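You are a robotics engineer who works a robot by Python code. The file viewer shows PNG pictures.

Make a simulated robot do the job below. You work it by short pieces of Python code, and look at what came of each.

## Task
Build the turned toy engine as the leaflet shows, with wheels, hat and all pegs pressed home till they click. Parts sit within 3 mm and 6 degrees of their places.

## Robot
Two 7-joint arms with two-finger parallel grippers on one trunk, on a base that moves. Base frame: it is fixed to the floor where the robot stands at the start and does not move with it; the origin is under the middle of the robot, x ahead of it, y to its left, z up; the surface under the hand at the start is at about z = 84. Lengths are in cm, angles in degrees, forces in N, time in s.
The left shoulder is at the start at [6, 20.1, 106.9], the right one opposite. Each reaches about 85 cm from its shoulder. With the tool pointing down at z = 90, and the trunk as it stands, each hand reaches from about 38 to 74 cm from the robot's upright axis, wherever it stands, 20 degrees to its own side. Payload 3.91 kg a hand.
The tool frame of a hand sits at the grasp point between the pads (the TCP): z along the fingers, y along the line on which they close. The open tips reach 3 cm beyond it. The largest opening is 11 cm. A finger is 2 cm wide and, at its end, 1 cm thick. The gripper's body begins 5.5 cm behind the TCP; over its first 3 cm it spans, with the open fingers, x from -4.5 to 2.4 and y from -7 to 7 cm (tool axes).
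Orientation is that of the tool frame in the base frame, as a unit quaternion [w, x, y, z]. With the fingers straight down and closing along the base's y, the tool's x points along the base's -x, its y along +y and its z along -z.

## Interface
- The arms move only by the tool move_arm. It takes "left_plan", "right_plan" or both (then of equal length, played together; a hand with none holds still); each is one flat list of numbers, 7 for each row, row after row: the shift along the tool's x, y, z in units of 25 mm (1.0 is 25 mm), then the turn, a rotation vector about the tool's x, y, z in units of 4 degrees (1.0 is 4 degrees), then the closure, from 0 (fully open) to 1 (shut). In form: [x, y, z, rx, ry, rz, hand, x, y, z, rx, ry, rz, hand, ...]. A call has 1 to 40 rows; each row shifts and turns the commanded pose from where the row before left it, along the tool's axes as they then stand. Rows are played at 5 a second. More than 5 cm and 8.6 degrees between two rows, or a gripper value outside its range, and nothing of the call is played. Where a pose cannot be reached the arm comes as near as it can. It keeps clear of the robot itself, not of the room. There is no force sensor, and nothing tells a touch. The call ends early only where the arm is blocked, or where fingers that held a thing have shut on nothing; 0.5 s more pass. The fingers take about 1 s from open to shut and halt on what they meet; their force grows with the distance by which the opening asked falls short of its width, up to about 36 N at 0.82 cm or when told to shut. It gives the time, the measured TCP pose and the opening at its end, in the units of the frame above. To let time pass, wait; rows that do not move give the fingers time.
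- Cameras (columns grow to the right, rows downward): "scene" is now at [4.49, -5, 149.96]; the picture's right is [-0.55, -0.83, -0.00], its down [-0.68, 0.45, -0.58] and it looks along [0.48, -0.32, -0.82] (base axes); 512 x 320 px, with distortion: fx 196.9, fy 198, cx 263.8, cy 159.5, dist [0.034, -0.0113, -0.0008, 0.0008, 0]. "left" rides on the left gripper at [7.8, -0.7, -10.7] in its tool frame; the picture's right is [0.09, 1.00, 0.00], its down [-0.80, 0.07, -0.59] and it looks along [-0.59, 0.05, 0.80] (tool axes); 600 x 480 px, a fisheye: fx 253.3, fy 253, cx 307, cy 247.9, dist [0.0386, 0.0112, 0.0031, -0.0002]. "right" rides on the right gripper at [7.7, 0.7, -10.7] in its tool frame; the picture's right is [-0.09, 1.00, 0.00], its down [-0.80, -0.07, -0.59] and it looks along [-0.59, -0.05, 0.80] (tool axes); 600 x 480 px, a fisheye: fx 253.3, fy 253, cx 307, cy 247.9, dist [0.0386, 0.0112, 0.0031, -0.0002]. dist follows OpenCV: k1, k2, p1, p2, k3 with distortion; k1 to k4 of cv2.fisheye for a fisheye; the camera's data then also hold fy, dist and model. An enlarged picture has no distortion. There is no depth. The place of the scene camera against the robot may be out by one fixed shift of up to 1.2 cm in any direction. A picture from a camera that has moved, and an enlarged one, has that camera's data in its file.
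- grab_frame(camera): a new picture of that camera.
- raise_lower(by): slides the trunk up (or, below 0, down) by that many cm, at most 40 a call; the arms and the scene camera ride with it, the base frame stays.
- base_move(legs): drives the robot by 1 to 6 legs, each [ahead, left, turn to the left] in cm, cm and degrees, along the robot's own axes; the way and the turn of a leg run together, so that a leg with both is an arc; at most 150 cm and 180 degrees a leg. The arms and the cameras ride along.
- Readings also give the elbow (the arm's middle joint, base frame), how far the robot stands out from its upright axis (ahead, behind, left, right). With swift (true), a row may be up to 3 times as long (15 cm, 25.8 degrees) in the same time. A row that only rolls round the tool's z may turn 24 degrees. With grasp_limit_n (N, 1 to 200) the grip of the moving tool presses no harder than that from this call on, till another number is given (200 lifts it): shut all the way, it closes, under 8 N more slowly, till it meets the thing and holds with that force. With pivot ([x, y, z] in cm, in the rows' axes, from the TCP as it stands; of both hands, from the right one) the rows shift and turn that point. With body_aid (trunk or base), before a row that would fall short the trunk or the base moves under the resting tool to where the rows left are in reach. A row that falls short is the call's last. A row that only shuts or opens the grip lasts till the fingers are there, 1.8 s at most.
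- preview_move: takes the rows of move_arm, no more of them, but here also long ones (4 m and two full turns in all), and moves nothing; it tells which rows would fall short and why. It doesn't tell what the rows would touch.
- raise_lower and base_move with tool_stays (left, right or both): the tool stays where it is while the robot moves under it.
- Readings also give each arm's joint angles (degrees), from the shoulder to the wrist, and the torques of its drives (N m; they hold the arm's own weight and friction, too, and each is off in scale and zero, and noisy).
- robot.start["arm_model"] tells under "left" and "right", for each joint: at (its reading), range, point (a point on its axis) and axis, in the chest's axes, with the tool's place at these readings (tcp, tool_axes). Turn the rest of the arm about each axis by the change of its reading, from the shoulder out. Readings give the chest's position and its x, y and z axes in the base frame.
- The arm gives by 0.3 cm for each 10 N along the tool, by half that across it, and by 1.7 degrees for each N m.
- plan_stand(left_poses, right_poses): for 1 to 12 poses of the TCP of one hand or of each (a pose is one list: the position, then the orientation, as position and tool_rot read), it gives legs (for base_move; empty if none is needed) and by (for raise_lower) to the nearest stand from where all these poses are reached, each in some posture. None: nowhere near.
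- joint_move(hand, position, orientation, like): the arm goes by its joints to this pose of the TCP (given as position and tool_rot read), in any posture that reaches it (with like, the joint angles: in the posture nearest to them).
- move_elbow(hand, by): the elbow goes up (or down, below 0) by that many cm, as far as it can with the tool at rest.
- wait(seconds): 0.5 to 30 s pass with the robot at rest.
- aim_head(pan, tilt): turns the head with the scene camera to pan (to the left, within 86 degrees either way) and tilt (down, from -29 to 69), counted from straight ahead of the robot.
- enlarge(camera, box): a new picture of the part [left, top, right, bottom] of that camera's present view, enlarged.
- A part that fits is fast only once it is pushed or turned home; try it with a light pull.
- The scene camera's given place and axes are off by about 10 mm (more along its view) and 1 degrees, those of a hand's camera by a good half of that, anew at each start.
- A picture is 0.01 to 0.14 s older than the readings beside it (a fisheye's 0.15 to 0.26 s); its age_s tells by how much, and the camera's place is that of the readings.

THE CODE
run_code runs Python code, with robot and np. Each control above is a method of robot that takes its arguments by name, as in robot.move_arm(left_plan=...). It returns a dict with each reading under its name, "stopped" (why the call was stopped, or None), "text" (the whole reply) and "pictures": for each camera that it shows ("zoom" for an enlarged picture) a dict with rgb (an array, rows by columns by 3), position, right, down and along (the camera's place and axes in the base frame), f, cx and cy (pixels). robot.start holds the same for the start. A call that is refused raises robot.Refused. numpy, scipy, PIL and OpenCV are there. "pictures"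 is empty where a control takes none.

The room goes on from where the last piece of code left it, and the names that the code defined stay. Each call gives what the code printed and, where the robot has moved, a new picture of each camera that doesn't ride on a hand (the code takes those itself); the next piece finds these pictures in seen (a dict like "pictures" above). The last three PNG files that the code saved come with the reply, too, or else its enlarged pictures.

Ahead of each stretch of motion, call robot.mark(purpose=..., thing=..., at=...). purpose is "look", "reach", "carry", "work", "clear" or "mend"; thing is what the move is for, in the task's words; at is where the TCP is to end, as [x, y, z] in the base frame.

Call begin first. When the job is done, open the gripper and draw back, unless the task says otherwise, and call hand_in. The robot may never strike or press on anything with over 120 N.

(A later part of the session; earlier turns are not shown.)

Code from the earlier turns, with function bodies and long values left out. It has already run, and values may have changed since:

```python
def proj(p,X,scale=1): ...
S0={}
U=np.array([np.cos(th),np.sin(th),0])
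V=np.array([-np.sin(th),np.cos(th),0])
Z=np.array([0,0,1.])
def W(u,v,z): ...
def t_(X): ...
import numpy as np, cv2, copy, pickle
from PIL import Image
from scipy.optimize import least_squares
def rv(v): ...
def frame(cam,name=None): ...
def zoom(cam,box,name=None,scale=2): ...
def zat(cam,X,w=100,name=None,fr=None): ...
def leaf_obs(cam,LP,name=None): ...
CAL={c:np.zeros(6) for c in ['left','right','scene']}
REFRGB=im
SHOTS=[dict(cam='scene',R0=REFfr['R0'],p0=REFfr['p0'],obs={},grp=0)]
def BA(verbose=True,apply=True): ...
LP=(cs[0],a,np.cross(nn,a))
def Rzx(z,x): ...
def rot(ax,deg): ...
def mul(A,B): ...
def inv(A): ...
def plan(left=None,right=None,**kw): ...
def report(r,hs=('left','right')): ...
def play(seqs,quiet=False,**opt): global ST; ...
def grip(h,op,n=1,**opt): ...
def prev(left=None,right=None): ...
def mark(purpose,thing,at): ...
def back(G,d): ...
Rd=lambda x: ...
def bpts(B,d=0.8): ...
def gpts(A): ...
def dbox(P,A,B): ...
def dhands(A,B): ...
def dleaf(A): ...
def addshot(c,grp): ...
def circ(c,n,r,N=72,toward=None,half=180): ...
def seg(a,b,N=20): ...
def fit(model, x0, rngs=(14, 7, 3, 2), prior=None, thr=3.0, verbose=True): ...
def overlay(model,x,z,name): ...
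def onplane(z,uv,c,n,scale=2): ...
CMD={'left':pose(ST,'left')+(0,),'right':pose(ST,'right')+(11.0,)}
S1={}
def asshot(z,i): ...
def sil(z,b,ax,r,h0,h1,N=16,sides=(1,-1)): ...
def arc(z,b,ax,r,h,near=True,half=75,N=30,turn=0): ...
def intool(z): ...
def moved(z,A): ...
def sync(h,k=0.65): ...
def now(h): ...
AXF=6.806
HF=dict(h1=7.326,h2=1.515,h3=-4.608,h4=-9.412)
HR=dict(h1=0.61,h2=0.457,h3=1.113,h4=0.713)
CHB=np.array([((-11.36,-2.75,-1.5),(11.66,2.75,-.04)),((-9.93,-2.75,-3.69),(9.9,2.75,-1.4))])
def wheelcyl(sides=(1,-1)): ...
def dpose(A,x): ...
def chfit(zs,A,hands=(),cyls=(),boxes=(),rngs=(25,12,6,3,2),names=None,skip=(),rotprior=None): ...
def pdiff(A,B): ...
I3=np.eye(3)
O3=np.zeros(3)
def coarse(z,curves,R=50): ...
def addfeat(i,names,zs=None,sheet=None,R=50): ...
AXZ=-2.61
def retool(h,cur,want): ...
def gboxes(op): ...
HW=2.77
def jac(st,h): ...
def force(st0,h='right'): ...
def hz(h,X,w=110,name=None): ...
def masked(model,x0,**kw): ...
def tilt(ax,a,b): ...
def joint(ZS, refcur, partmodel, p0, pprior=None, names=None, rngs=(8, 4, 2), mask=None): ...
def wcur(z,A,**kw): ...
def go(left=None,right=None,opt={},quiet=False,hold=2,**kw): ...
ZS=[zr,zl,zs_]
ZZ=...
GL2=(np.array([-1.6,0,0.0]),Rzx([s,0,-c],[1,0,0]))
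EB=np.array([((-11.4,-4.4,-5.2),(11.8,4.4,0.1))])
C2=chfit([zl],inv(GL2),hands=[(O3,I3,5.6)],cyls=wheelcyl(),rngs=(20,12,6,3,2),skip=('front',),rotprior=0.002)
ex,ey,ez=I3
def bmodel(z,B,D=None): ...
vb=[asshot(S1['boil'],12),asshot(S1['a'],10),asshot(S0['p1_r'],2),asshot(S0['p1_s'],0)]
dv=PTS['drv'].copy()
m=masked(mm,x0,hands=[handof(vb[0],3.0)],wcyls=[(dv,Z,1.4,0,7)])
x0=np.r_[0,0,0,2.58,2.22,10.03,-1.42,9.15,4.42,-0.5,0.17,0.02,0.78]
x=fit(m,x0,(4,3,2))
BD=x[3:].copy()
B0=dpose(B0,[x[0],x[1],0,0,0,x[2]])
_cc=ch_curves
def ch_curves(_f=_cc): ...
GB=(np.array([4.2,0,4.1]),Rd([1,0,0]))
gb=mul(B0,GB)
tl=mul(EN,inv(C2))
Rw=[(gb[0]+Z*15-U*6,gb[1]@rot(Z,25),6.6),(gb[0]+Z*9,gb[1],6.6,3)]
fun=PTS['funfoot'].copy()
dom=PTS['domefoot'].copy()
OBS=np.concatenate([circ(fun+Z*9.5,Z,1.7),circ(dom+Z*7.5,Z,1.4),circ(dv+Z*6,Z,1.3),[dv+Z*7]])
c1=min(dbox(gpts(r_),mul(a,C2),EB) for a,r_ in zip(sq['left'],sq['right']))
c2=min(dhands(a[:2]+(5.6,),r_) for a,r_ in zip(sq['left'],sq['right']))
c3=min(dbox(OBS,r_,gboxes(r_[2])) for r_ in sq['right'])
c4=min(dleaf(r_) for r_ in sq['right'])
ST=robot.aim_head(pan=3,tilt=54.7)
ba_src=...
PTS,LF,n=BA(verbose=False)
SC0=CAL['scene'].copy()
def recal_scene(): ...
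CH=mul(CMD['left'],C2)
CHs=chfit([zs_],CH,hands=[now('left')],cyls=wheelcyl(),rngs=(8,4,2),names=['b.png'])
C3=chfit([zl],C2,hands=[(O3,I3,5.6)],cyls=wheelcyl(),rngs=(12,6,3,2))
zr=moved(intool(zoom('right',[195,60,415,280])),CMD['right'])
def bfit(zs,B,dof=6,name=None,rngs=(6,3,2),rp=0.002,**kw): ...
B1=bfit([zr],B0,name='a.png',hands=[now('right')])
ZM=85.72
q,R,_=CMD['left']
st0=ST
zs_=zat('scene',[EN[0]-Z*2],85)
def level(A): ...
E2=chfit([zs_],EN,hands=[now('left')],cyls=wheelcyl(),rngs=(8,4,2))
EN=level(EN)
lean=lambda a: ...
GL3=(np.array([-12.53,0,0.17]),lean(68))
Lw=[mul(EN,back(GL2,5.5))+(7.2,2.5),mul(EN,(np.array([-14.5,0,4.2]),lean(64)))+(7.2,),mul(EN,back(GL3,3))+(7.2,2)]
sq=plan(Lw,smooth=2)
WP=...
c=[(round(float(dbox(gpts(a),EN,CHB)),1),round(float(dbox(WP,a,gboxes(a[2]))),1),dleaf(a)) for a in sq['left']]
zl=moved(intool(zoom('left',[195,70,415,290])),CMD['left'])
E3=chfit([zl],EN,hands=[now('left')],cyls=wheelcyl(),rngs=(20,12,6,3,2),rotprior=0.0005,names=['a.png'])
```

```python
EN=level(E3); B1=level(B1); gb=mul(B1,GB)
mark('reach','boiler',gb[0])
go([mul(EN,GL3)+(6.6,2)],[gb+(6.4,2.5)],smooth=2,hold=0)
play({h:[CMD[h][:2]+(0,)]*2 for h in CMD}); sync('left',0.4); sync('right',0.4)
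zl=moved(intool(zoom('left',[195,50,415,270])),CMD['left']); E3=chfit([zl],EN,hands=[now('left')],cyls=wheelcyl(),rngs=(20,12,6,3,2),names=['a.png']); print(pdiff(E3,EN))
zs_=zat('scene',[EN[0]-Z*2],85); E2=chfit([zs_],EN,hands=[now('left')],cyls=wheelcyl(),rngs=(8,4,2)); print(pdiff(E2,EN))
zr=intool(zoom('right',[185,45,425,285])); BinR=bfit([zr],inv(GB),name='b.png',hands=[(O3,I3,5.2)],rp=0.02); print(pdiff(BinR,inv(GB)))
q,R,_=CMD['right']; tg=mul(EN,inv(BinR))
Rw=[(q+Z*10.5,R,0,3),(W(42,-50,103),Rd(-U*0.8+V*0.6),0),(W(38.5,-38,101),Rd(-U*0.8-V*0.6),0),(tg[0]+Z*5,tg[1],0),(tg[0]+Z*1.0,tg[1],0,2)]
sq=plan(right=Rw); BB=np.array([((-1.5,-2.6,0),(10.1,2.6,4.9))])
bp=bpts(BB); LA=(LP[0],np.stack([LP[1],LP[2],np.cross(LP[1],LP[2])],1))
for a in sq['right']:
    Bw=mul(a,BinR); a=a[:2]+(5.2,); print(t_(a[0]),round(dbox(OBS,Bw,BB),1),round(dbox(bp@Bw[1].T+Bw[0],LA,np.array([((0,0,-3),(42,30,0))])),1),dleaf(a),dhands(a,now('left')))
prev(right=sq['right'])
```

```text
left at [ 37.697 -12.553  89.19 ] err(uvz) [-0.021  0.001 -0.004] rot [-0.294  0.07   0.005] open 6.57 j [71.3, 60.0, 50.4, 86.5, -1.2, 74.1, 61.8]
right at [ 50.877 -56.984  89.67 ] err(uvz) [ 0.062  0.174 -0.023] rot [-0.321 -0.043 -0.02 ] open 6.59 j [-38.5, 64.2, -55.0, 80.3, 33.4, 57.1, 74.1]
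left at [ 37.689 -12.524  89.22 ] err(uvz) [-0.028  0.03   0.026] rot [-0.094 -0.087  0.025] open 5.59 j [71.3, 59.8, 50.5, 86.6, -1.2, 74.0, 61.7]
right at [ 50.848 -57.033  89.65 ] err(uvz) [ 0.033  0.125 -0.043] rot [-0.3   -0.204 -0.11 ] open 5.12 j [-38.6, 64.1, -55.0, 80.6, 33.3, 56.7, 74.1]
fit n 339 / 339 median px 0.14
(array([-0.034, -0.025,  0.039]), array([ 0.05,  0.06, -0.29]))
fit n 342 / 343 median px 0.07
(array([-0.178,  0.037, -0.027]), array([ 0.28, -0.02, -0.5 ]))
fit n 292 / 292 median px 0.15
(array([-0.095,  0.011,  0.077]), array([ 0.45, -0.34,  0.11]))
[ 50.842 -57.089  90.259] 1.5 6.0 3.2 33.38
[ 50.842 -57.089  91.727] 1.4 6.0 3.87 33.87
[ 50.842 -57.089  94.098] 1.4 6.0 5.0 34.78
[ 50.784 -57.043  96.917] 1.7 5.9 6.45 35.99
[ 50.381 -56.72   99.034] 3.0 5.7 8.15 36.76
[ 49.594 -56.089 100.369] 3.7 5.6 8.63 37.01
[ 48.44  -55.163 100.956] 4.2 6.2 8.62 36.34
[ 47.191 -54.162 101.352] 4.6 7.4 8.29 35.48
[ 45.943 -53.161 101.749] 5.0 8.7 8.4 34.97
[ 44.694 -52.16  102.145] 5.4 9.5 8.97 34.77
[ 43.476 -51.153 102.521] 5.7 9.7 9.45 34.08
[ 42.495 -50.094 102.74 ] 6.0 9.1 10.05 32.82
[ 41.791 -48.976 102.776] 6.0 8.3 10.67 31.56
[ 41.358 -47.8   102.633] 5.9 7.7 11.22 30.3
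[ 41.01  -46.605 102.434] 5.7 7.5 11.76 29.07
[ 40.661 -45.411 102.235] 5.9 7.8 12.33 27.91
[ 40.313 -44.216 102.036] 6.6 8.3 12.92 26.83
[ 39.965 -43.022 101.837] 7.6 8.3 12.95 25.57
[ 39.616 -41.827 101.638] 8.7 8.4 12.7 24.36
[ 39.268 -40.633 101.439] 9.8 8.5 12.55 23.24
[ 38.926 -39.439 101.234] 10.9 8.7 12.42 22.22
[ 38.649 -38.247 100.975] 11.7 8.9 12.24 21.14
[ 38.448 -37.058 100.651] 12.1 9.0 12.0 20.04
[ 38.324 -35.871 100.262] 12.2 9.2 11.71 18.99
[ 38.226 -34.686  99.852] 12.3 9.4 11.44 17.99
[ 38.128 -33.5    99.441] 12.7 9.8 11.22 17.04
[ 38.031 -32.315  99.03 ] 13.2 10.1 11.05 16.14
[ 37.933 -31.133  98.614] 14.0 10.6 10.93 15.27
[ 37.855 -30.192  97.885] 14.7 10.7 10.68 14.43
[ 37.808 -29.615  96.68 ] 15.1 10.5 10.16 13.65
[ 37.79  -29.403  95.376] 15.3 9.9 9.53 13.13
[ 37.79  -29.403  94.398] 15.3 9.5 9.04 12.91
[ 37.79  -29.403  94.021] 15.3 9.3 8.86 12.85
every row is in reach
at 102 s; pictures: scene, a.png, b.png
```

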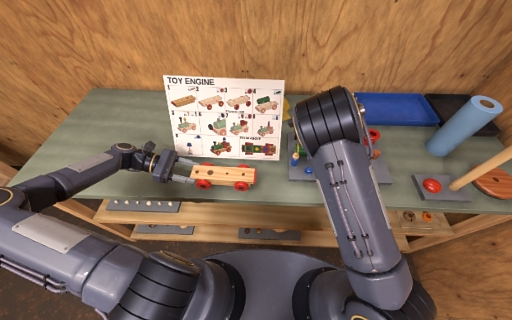

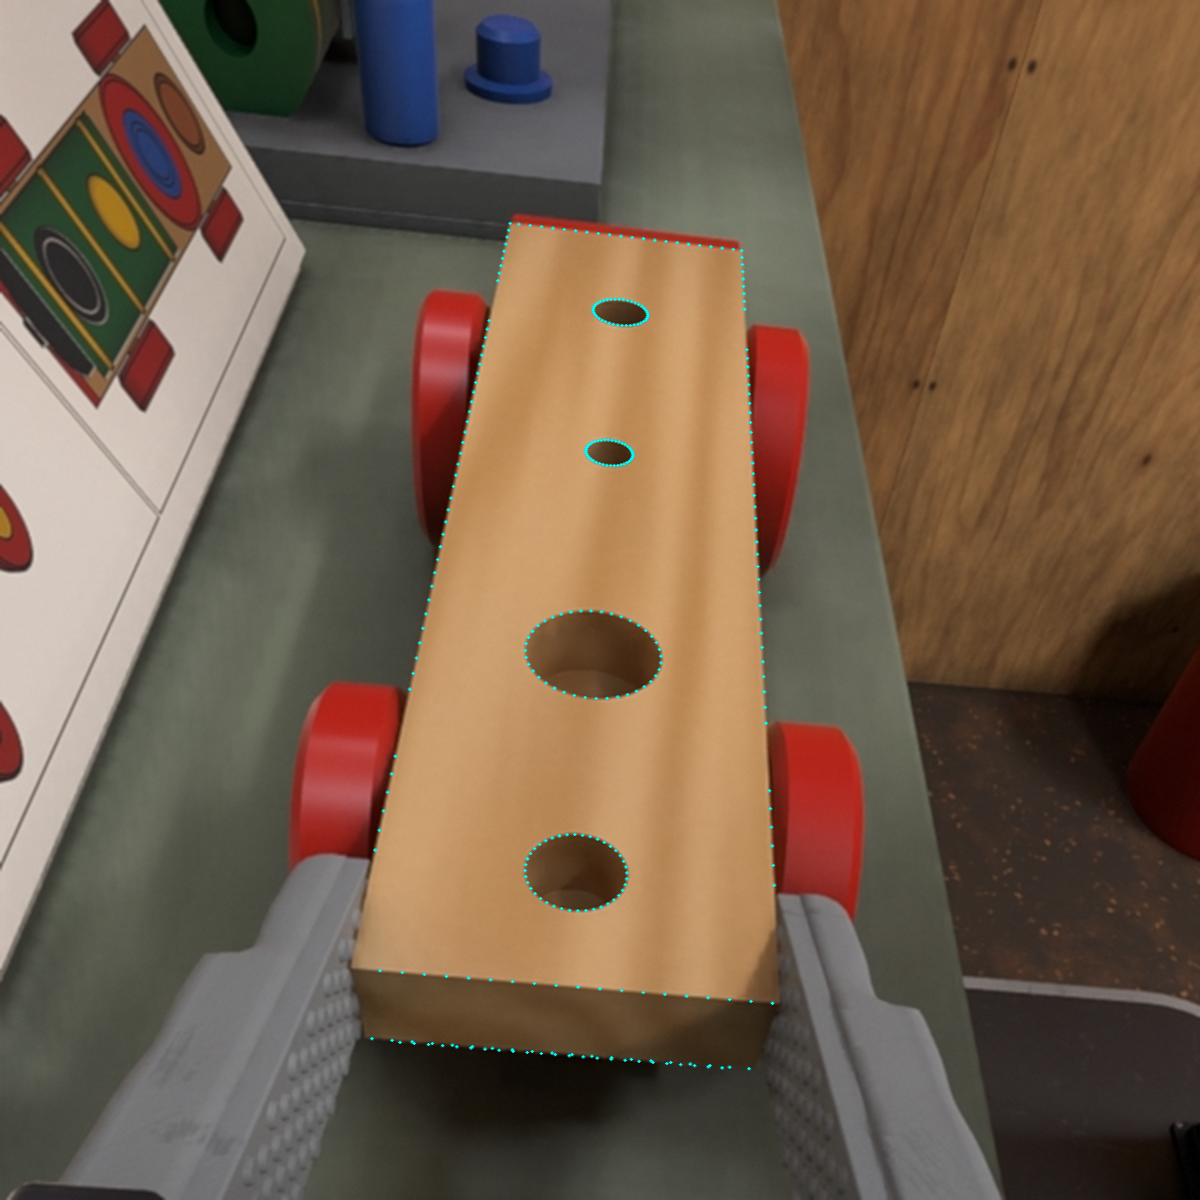

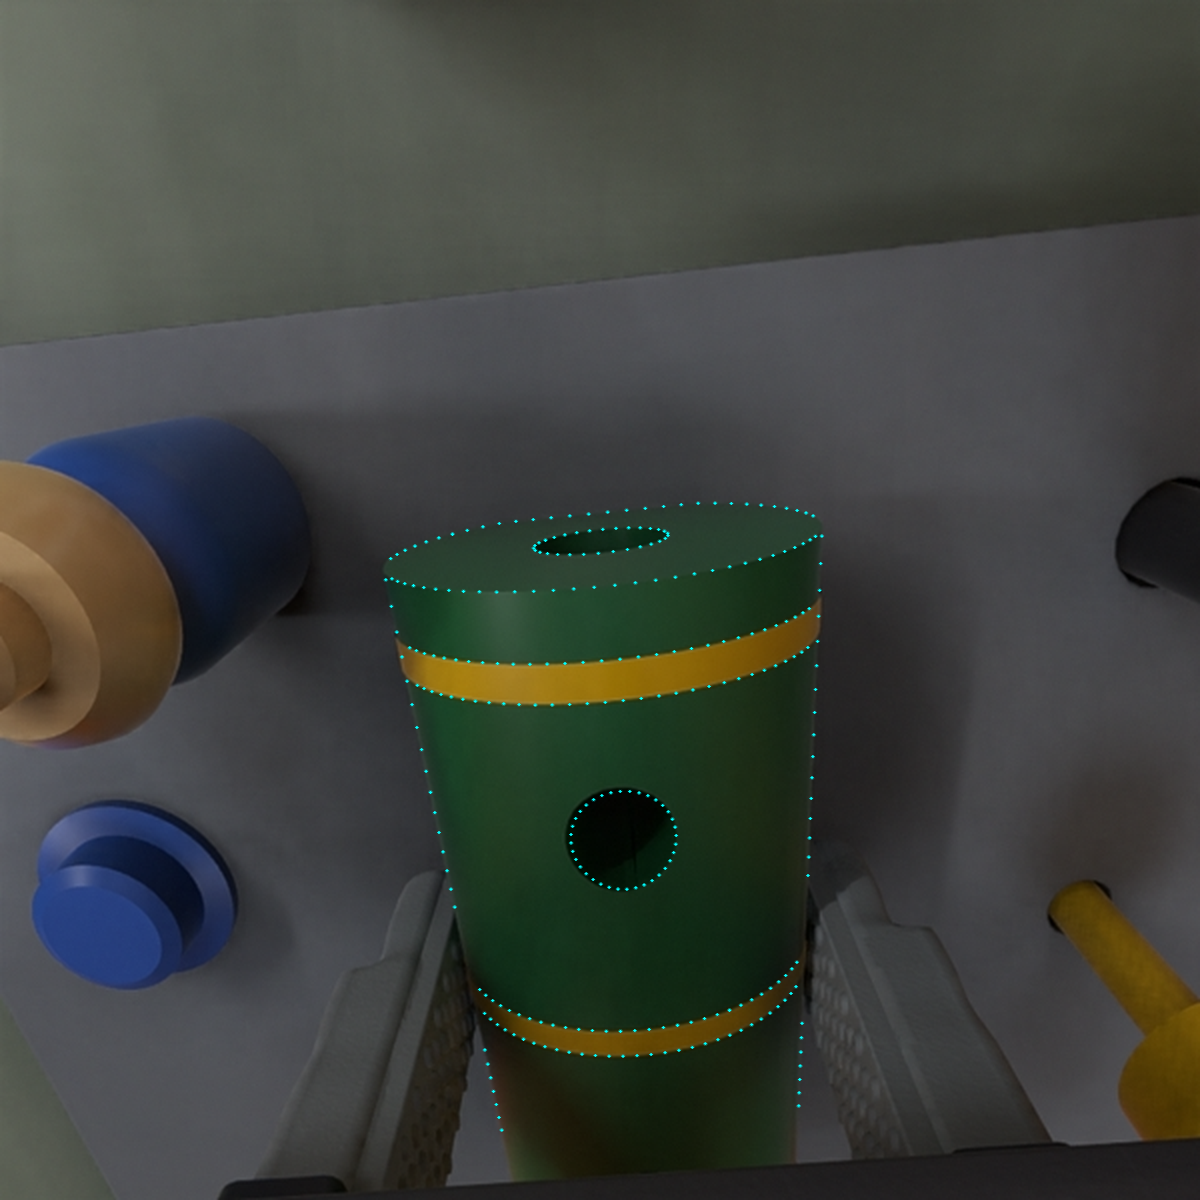

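```python
import inspect
_bm=bmodel
def bmodel(z,B,D=None,_f=_bm):
    HR['h1']+=0.033; HR['h2']+=0.033
    try: return _f(z,B,D)
    finally: HR['h1']-=0.033; HR['h2']-=0.033
EN=level(E3); tg=mul(EN,inv((BinR[0],inv(GB)[1])))
Rw=Rw[:3]+[(tg[0]+Z*5,tg[1],0),(tg[0]+Z*0.8,tg[1],0,2)]
mark('carry','boiler',tg[0]); go(right=Rw); sync('right',0.5); report(ST,['left']); print(t_(ST['right_elbow']))
def views3(X,wl=170,ws=70,rbox=[185,45,425,285]):
    return [moved(intool(zoom('right',rbox)),CMD['right']),moved(intool(zat('left',X,wl)),CMD['left']),zat('scene',X,ws)]
def bcyl(B): return (B[0]+B[1][:,2]*BD[1],B[1][:,0],BD[0]+0.12,BD[3]-.1,BD[2]+.1)
def lookboiler(Bw,names=['c.png','a.png','b.png'],hands=None,extra=[],rbox=[185,45,425,285]):
    global ZS,ZZ
    hands=hands or [now('left'),now('right')]
    ZS=views3([EN[0]+EN[1]@[0,0,1]],200,70,rbox)
    kw=dict(hands=hands,cyls=wheelcyl(),wcyls=[bcyl(Bw)]+extra)
    p,ZZ=joint(ZS,[wcur(z,EN,**kw) for z in ZS],lambda z,p,i:bmodel(z,dpose(Bw,np.r_[p[:3],np.radians(p[3:])])),np.zeros(6),names=names,rngs=(12,6,3,2),mask=dict(hands=hands,wcyls=extra))
    B=dpose(Bw,np.r_[p[:3],np.radians(p[3:])]); print('boiler vs place',pdiff(B,EN),[(EN[1].T@(B[0]+B[1]@[HF[k],0,0]-EN[0])-[HF[k],0,0]).round(3) for k in ('h1','h2')]); return B
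Bm=lookboiler(mul(CMD['right'],BinR))
```

```text
right at [ 37.659 -29.516  93.97 ] err(uvz) [-0.06  -0.171  0.084] rot [ 0.071  0.09  -0.134] open 5.12 j [-52.0, 57.7, -13.8, 80.3, -3.4, 56.7, -44.7]
left at [ 37.685 -12.546  89.21 ] err(uvz) [-0.056 -0.002  0.021] rot [-0.075  0.113 -0.069] open 5.59 j [71.2, 59.9, 50.4, 86.6, -1.2, 73.9, 61.7]
[ 19.045 -47.947 131.63 ]
fit n 1310 / 1320 median px 0.19
  right [-0.023 -0.213  0.085] [-1.8  0.5 -0.3]
  left [0.013 0.027 0.018] [-0.3  0.9 -0.1]
  scene [-0.071  0.005  0.248] [-1.1  1.9 -2.2]
boiler vs place (array([ 0.293, -0.084,  0.973]), array([-0.06, -0.18,  0.  ])) [array([ 0.293, -0.084,  0.997]), array([ 0.293, -0.084,  0.978])]
at 109 s; pictures: scene, c.png, a.png, b.png
```

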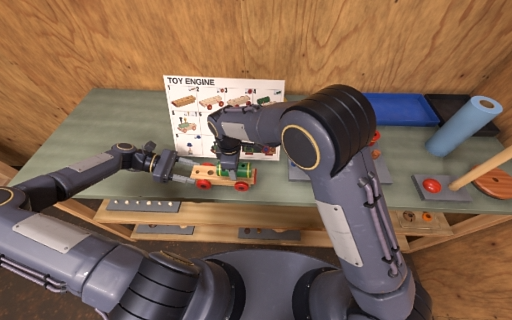

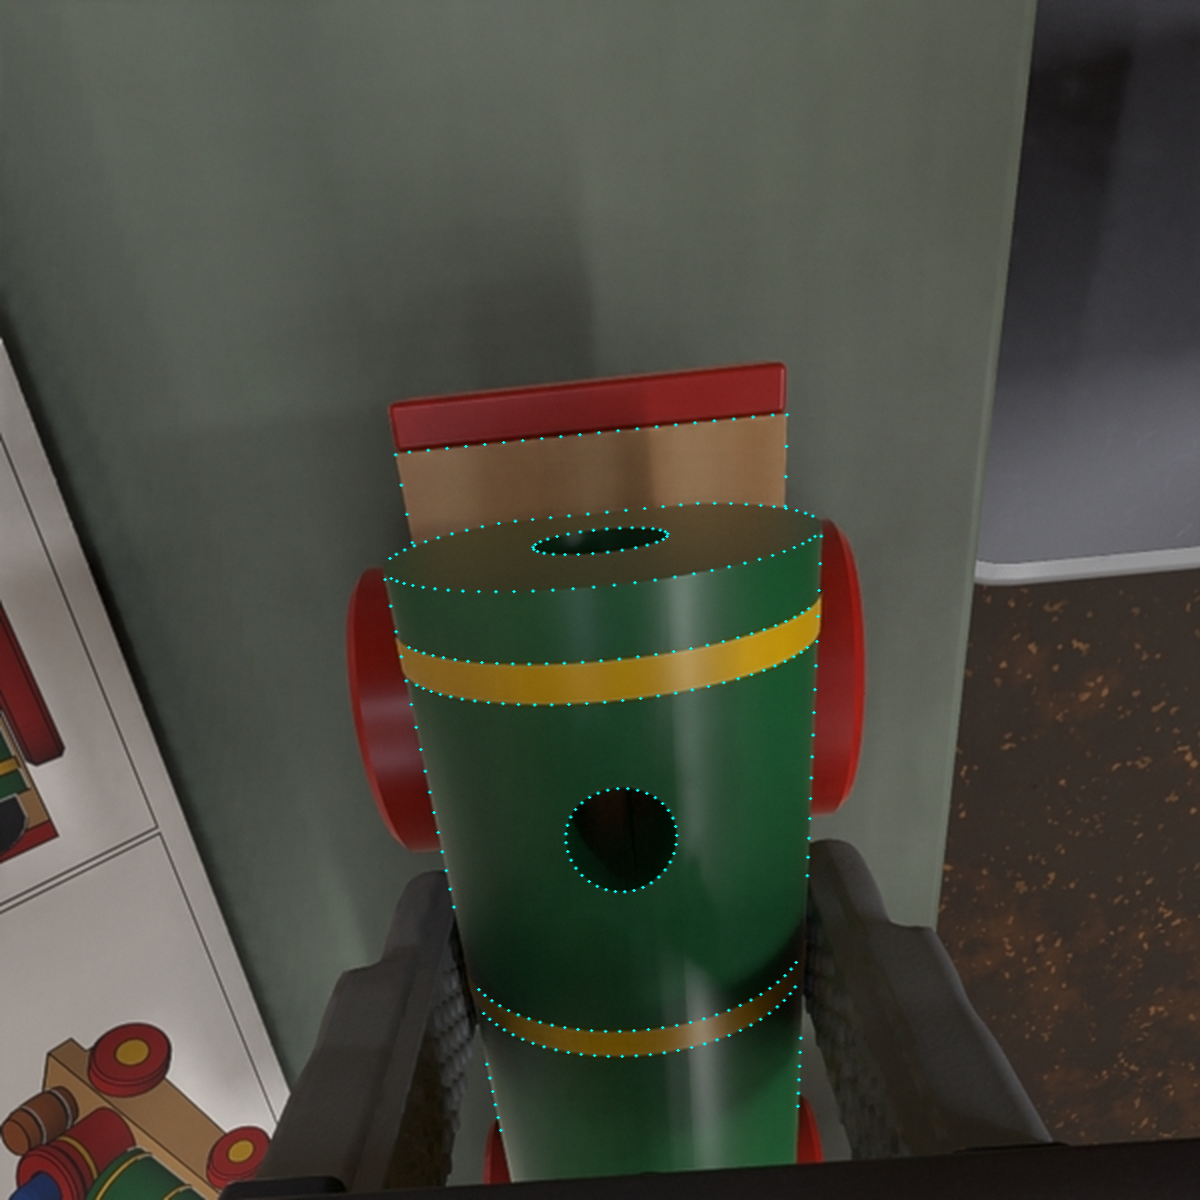

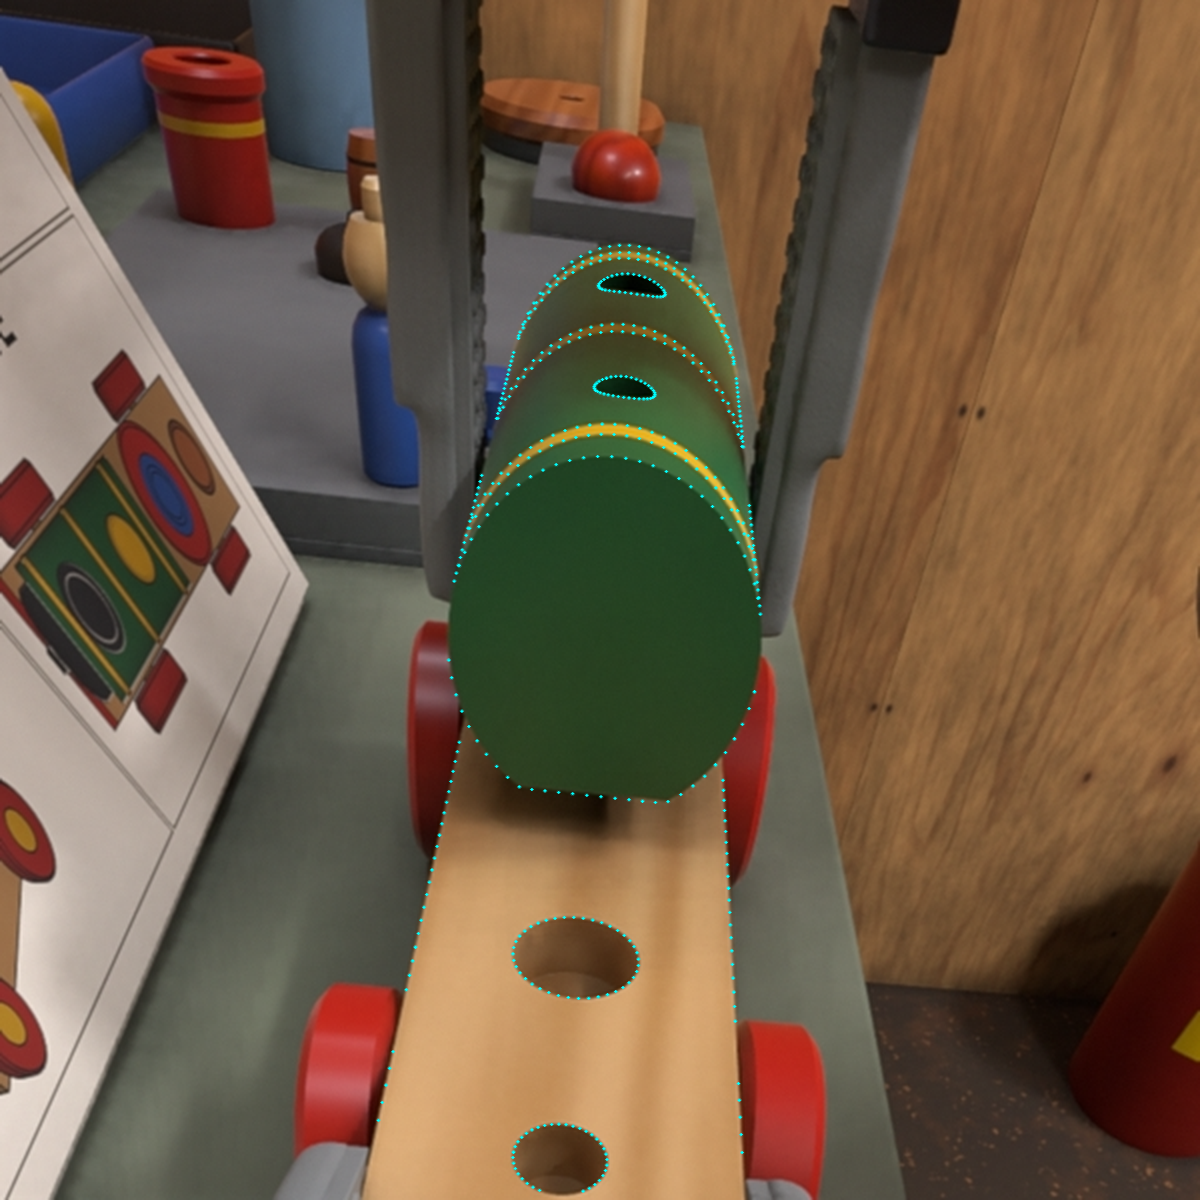

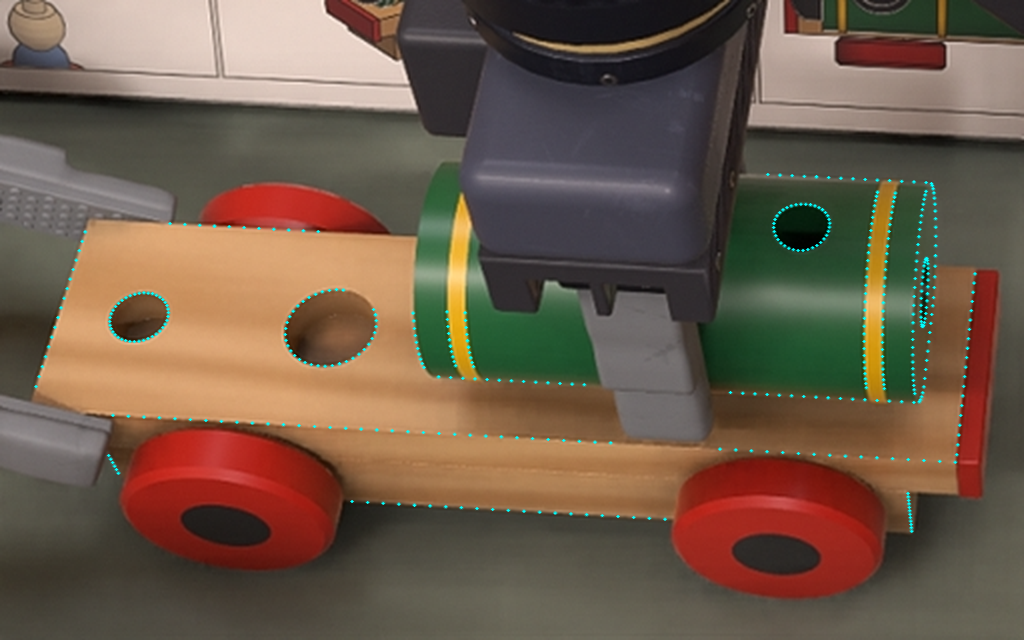

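```python
BinR=mul(inv(CMD['right']),Bm); t1=retool('right',Bm,(EN[0]+Z*0.13,EN[1]))
go(right=[t1+(0,0.3)],smooth=1); st0=ST
Bm=lookboiler(mul(CMD['right'],BinR),names=[None,None,'b.png'])
```

```text
right at [ 37.652 -29.116  93.17 ] err(uvz) [-0.095  0.058  0.084] rot [-0.145  0.051 -0.046] open 5.12 j [-51.8, 58.8, -13.6, 79.8, -3.3, 56.0, -44.5]
fit n 1285 / 1305 median px 0.18
  right [ 0.016 -0.194  0.216] [ 1.6  0.3 -1.4]
  left [ 0.013  0.029 -0.025] [1.6 0.8 0.7]
  scene [-0.075 -0.204  0.316] [-1.2 -0.3 -2.3]
boiler vs place (array([0.028, 0.035, 0.222]), array([-0.  , -0.16,  0.05])) [array([0.028, 0.041, 0.242]), array([0.028, 0.036, 0.227])]
at 111 s; pictures: scene, b.png
```

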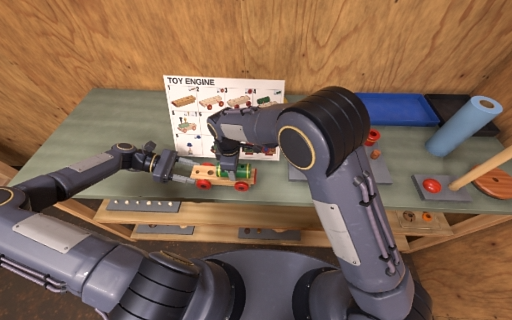

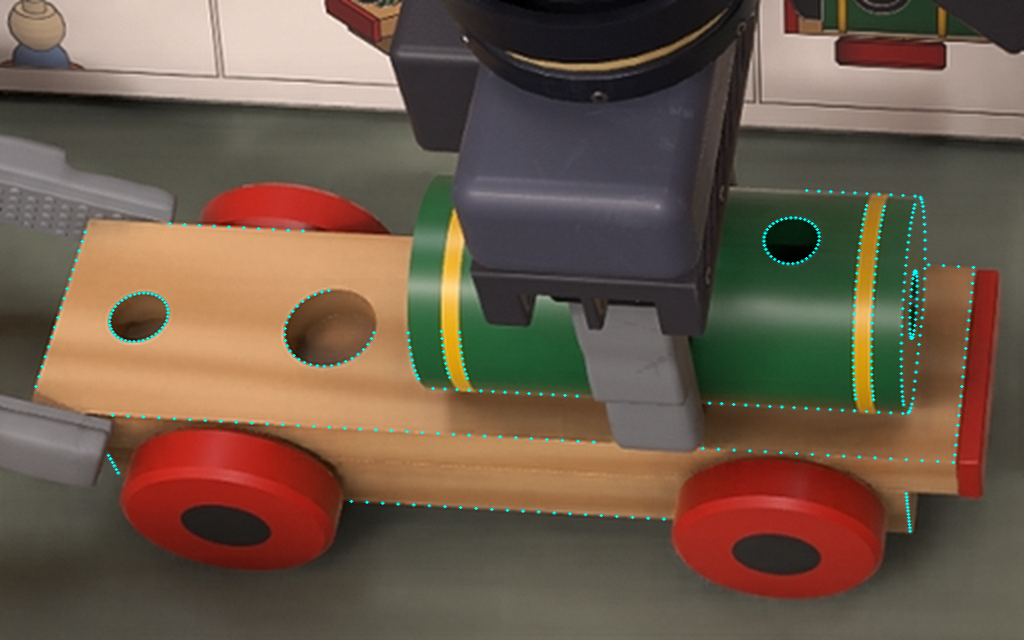

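```python
t1=retool('right',Bm,(EN[0]-Z*0.1,EN[1]))
go(right=[t1+(0,0.2)],smooth=1,hold=1); print(force(st0))
mark('clear','boiler',t1[0]+Z*7); grip('right',6.6,n=2); sync('right',0.4)
Bm=lookboiler(EN,names=[None,None,'b.png'])
zf=zat('scene',[fun+Z*4-V*3],64,'a.png')
```

```text
right at [ 37.589 -29.152  92.91 ] err(uvz) [-0.119  0.004  0.157] rot [0.02  0.09  0.579] open 5.12 j [-51.5, 58.9, -13.3, 80.2, -3.4, 55.3, -45.0]
[-0.7 -0.1  2.8]
right at [ 37.664 -29.206  92.79 ] err(uvz) [-0.044 -0.05   0.037] rot [-0.07   0.161  0.58 ] open 6.61 j [-51.5, 59.0, -13.3, 80.2, -3.4, 55.3, -45.0]
fit n 1317 / 1328 median px 0.19
  right [ 0.009 -0.171  0.153] [-0.9  3.4 -4.8]
  left [0.018 0.033 0.006] [0.3 1.1 0.5]
  scene [-0.086 -0.03   0.23 ] [-0.9  1.4 -2. ]
boiler vs place (array([-0.028, -0.092, -0.029]), array([0.29, 0.1 , 0.42])) [array([-0.028, -0.038, -0.042]), array([-0.028, -0.08 , -0.031])]
at 113 s; pictures: scene, b.png, a.png
```

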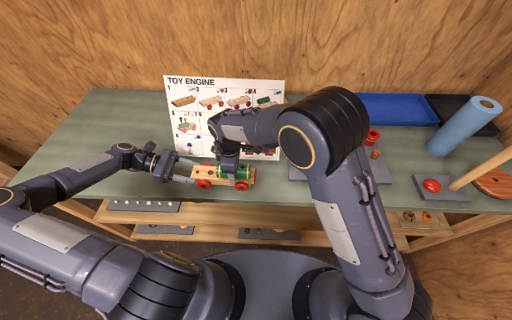

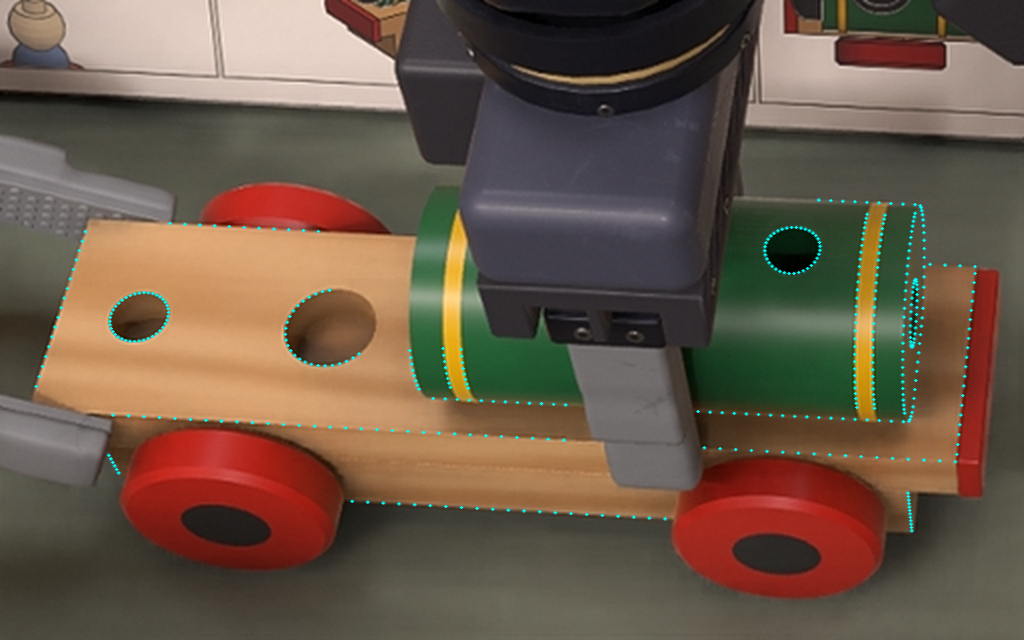

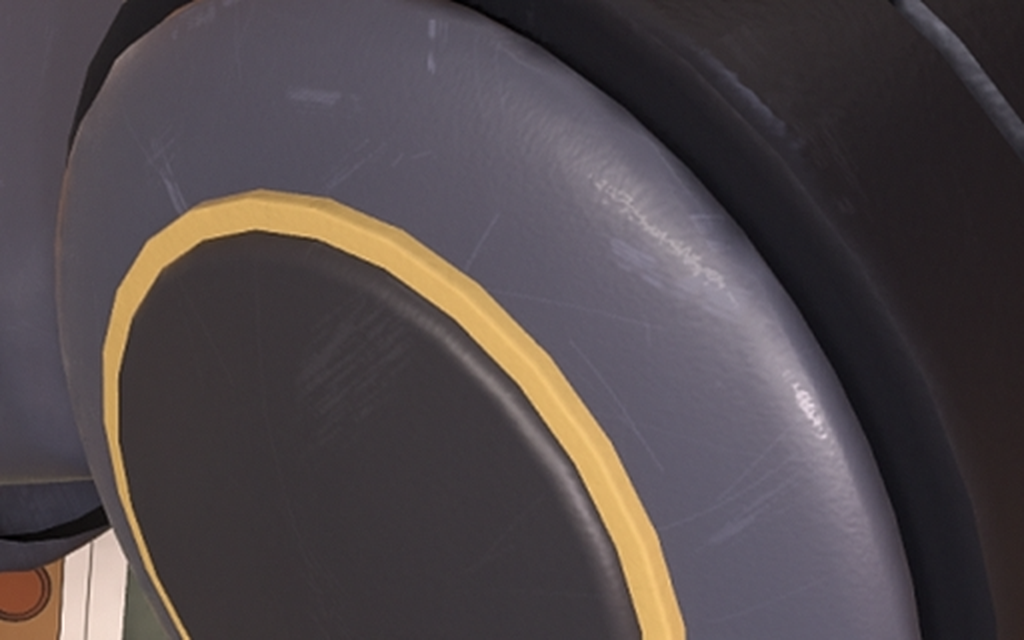

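```python
from PIL import ImageDraw
def rectv(z,b,ax=Z,h0=-2,h1=12,w=3.2,res=0.016):
    d=z['position']-b; d-=ax*(d@ax); D=np.linalg.norm(d); e=np.cross(ax,d/D); xs=np.arange(-w,w,res); hs=np.arange(h1,h0,-res)
    G=b+xs[None,:,None]*e+hs[:,None,None]*ax; P=proj(z,G.reshape(-1,3)).reshape(len(hs),len(xs),2).astype(np.float32)
    im=cv2.remap(z['rgb'],P[...,0],P[...,1],cv2.INTER_CUBIC); im=Image.fromarray((255*(im/255.)**0.7).astype(np.uint8)); dr=ImageDraw.Draw(im)
    for h in range(int(h0),int(h1)+1):
        y=(h1-h)/res; dr.text((2,y),str(h),fill=(255,255,0))
        for x in range(-int(w),int(w)+1): dr.line([((x+w)/res-4,y),((x+w)/res+4,y)],fill=(0,255,255)); dr.line([((x+w)/res,y-4),((x+w)/res,y+4)],fill=(0,255,255))
    dr.text((40,2),'D %.1f H %.1f'%(D,(z['position']-b)@ax),fill=(255,255,0)); return np.array(im)
fun=PTS['funfoot'].copy(); fun[2]=ZM; dom=PTS['domefoot'].copy(); dom[2]=ZM
sa=asshot(S1['a'],10); sch=asshot(S1['ch'],10); pr_=asshot(S0['p1_r'],2)
Image.fromarray(np.hstack([rectv(sch,fun,h1=13),rectv(sa,fun,h1=13),rectv(sch,dom,h1=13),rectv(pr_,dom,h1=13)])).save('a.png')
Image.fromarray(REFRGB[380:600,140:360]).resize((1100,1100),Image.LANCZOS).save('b.png')
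```

```text
at 113 s; pictures: a.png, b.png
```

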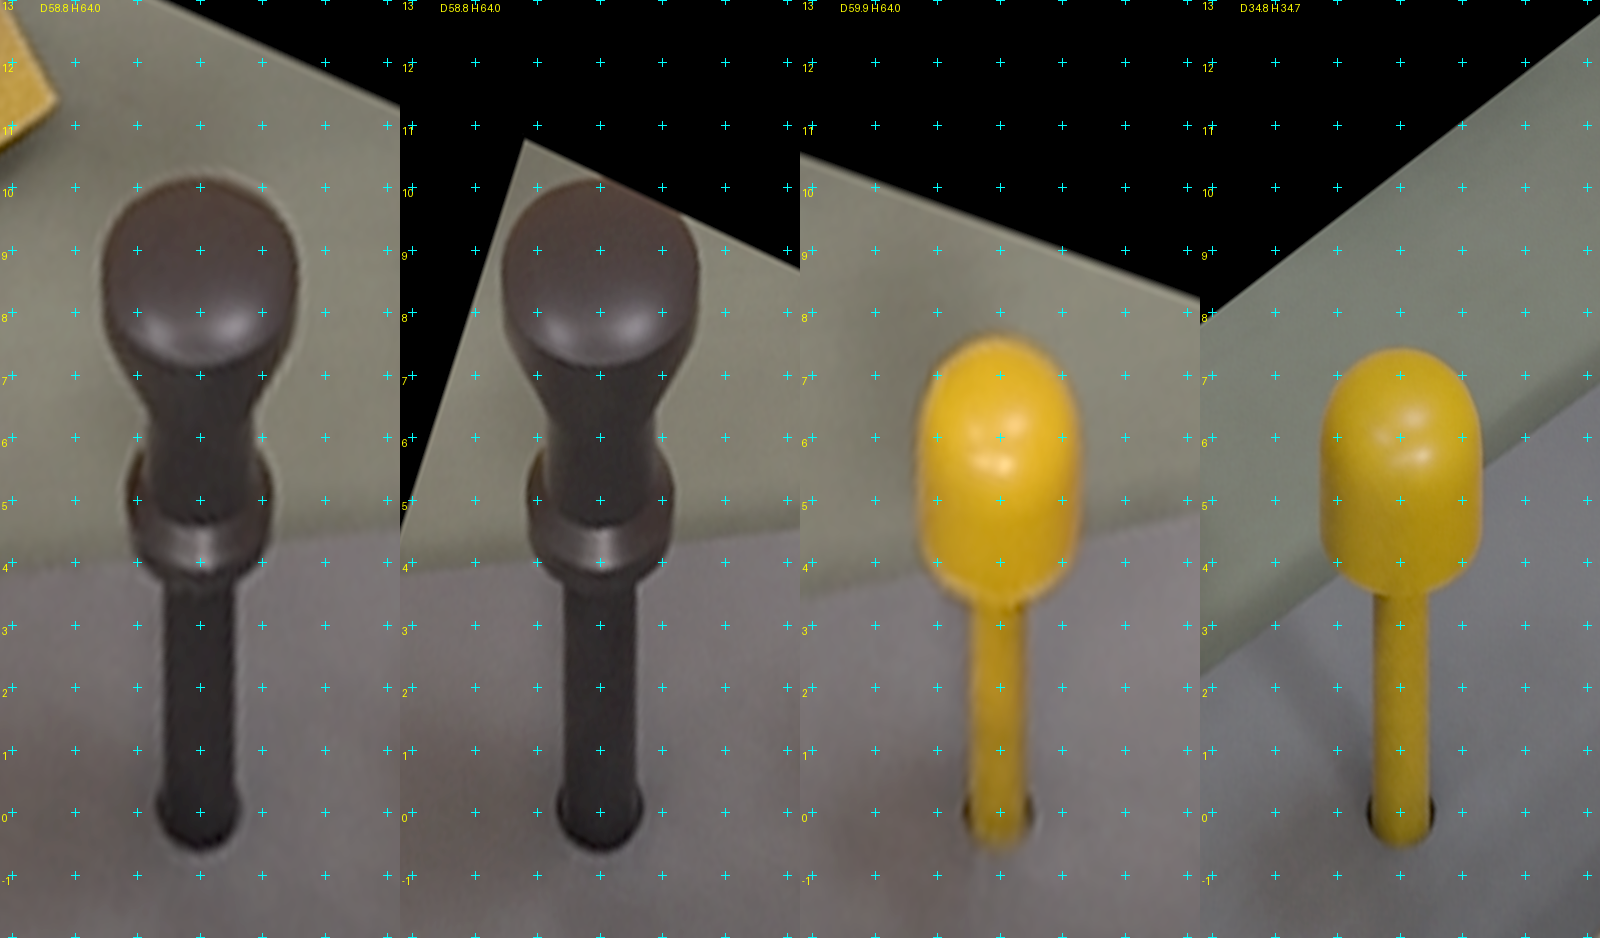

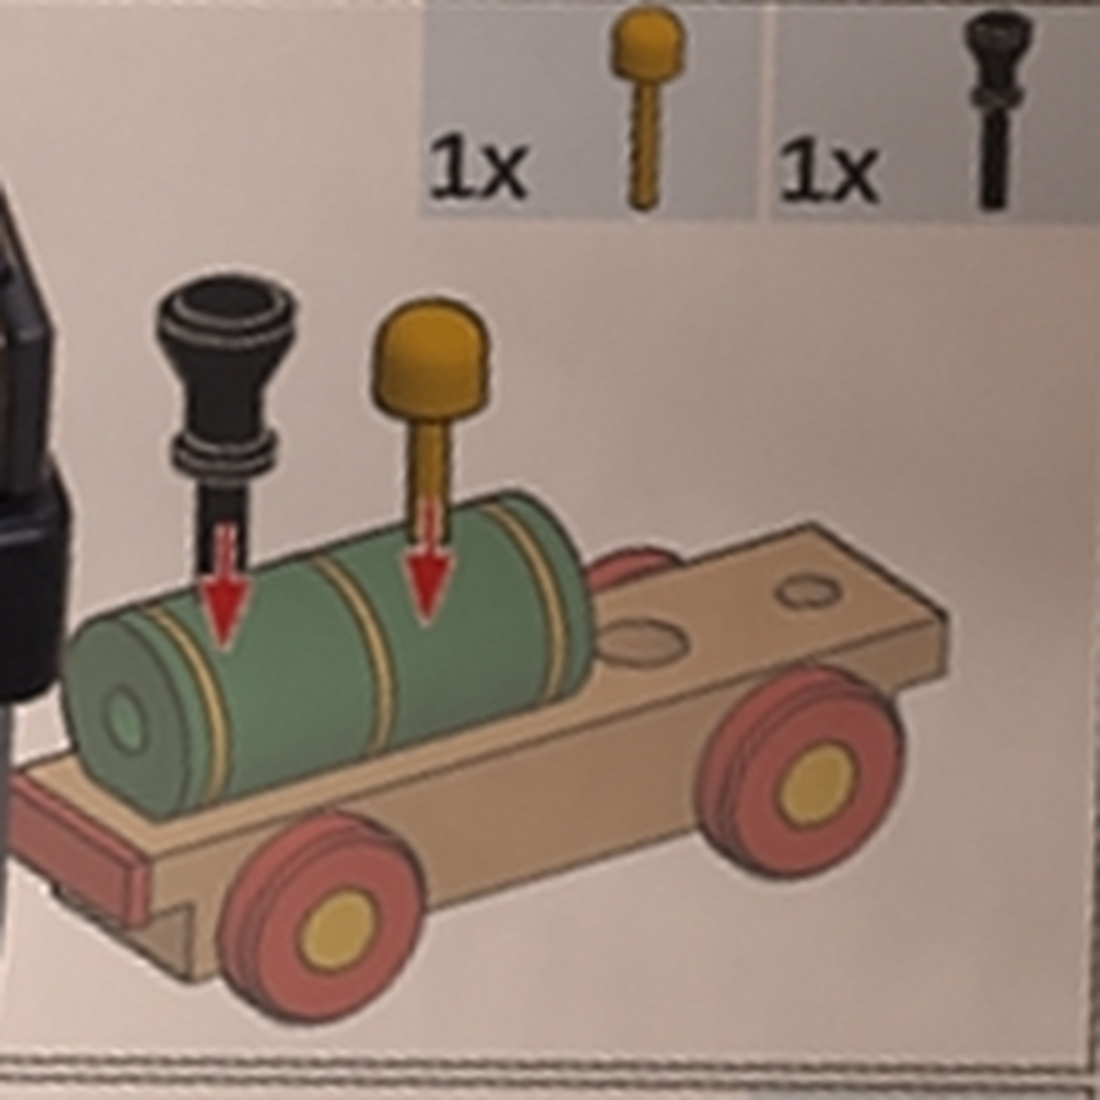

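```python
# parts as stacks of cylinders (r,h0,h1, edges: s=sides, n=near lower rim, f=far upper rim), measured from the seat
PART={'funnel':[(0.56,-5.95,0,'sn'),(1.15,0,0.4,'n'),(0.83,0.7,1.9,'s'),(1.55,3.5,3.95,'snf'),(1.1,2.6,3.5,'')],
      'dome':[(0.42,-5.95,0,'sn'),(1.28,0,1.2,'sn'),(1.0,1.2,1.9,'')]}
def pcurves(z,b,ax,S,hmin=-99,hmax=99):
    m=[]
    for r,h0,h1,e in S:
        lo,hi=max(h0,hmin),min(h1,hmax)
        if hi-lo<0.1: continue
        up=(z['position']-b)@ax
        if 's' in e: m+=sil(z,b,ax,r,lo+.04,hi-.04,30 if r<0.7 else 14)
        if 'n' in e and h0>=hmin: m+=arc(z,b,ax,r,h0,up>h0,half=75)
        if 'f' in e and h1<=hmax: m+=arc(z,b,ax,r,h1,up<h1,half=75)
        if 'u' in e and h1<=hmax: m+=arc(z,b,ax,r,h1,True,half=70)
        if 'c' in e and up>h1+1: m+=[(z,circ(b+ax*h1,ax,r,40))]
    return m
def pcyl(b,ax,S,g=-0.06): return [(b,ax,r+g,h0-g,h1+g) for r,h0,h1,e in S if 'c' not in e]
def findpart(z,b,S,hmin,name=None,tiltsd=1.0,zsd=0.15,R=30,**kw):
    kw=dict(kw); kw['wcyls']=list(kw.get('wcyls',[]))+pcyl(b,Z,S)
    m=masked(lambda x:pcurves(z,x[:3],tilt(Z,*x[3:5]),S,hmin),np.r_[b,0,0],**kw); C=[C for _,C in m(np.r_[b,0,0])]; P=np.concatenate(C).mean(0)
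    b2=b+onplane(z,proj(z,P)[0]+coarse(z,C,R),P,Z,1)-P
    x=fit(m,np.r_[b2,0,0],(8,4,2),prior=lambda x:np.repeat(np.r_[x[3:5]/tiltsd,(x[2]-b[2])/zsd],12)*0.25)
    if name: overlay(m,x,z,name)
    print('found',t_(x[:3]),'moved',t_(x[:3]-b),'tilt',x[3:5].round(2)); return x[:3],tilt(Z,*x[3:5])
ENG=[((-11.4,-4.4,-5.2),(11.8,4.4,0.1)),((-1.5,-2.6,0),(10.1,2.6,4.9))]
def clear(sq,op=None,obs=None,skip=0):
    s=[a[:2]+(op if op else a[2],) for a in sq['right'][skip:]]
    c=dict(leaf=min(dleaf(a) for a in s),left=min(dhands(a,now('left')) for a in s),eng=round(float(min(dbox(gpts(a),EN,np.array(ENG)) for a in s)),2),low=round(float(min(gpts(a)[:,2].min() for a in s)),2))
    if obs is not None: c['obs']=round(float(min(dbox(obs,a,gboxes(a[2])) for a in s)),2)
    print(len(s),c); return c
Rm=Rd(-V); RE=Rd(EN[1][:,0])
q,R,_=CMD['right']; gf=fun+Z*(8.5+2.1)
Rw=[(q+Z*7.5,R,6.6,2.5),(W(46,-52,102.5),Rm,5),(gf+Z*3.3,Rm,4.6,2.5)]
sq=plan(right=Rw,smooth=2); c=clear(sq,obs=OBS); print(dleaf((gf,Rm,4.6))); prev(right=sq['right']); assert c['leaf']>1.8 and c['eng']>0.4
mark('reach','black funnel peg',gf); go(right=Rw,smooth=2); sync('right',0.5)
z=hz('right',[fun+Z*5],140); b,ax=findpart(z,fun+Z*4.75,PART['funnel'],-4.6,'a.png',hands=[now('right')])
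zs_=frame('scene'); zl=zat('left',[EN[0]+EN[1]@[0,0,1]],200,'b.png')
```

```text
17 {'leaf': 2.39, 'left': 12.54, 'eng': 0.67, 'low': 90.41, 'obs': 1.47}
2.38
every row is in reach
right at [ 58.636 -52.267  99.78 ] err(uvz) [-0.059 -0.139  0.16 ] rot [0.231 0.11  0.192] open 4.69 j [-20.5, 59.4, -15.4, 47.5, -6.3, 78.2, -76.8]
fit n 137 / 144 median px 0.46
found [ 58.698 -52.211  90.548] moved [ 0.002 -0.083  0.078] tilt [0.63 2.13]
at 117 s; pictures: scene, a.png, b.png
```

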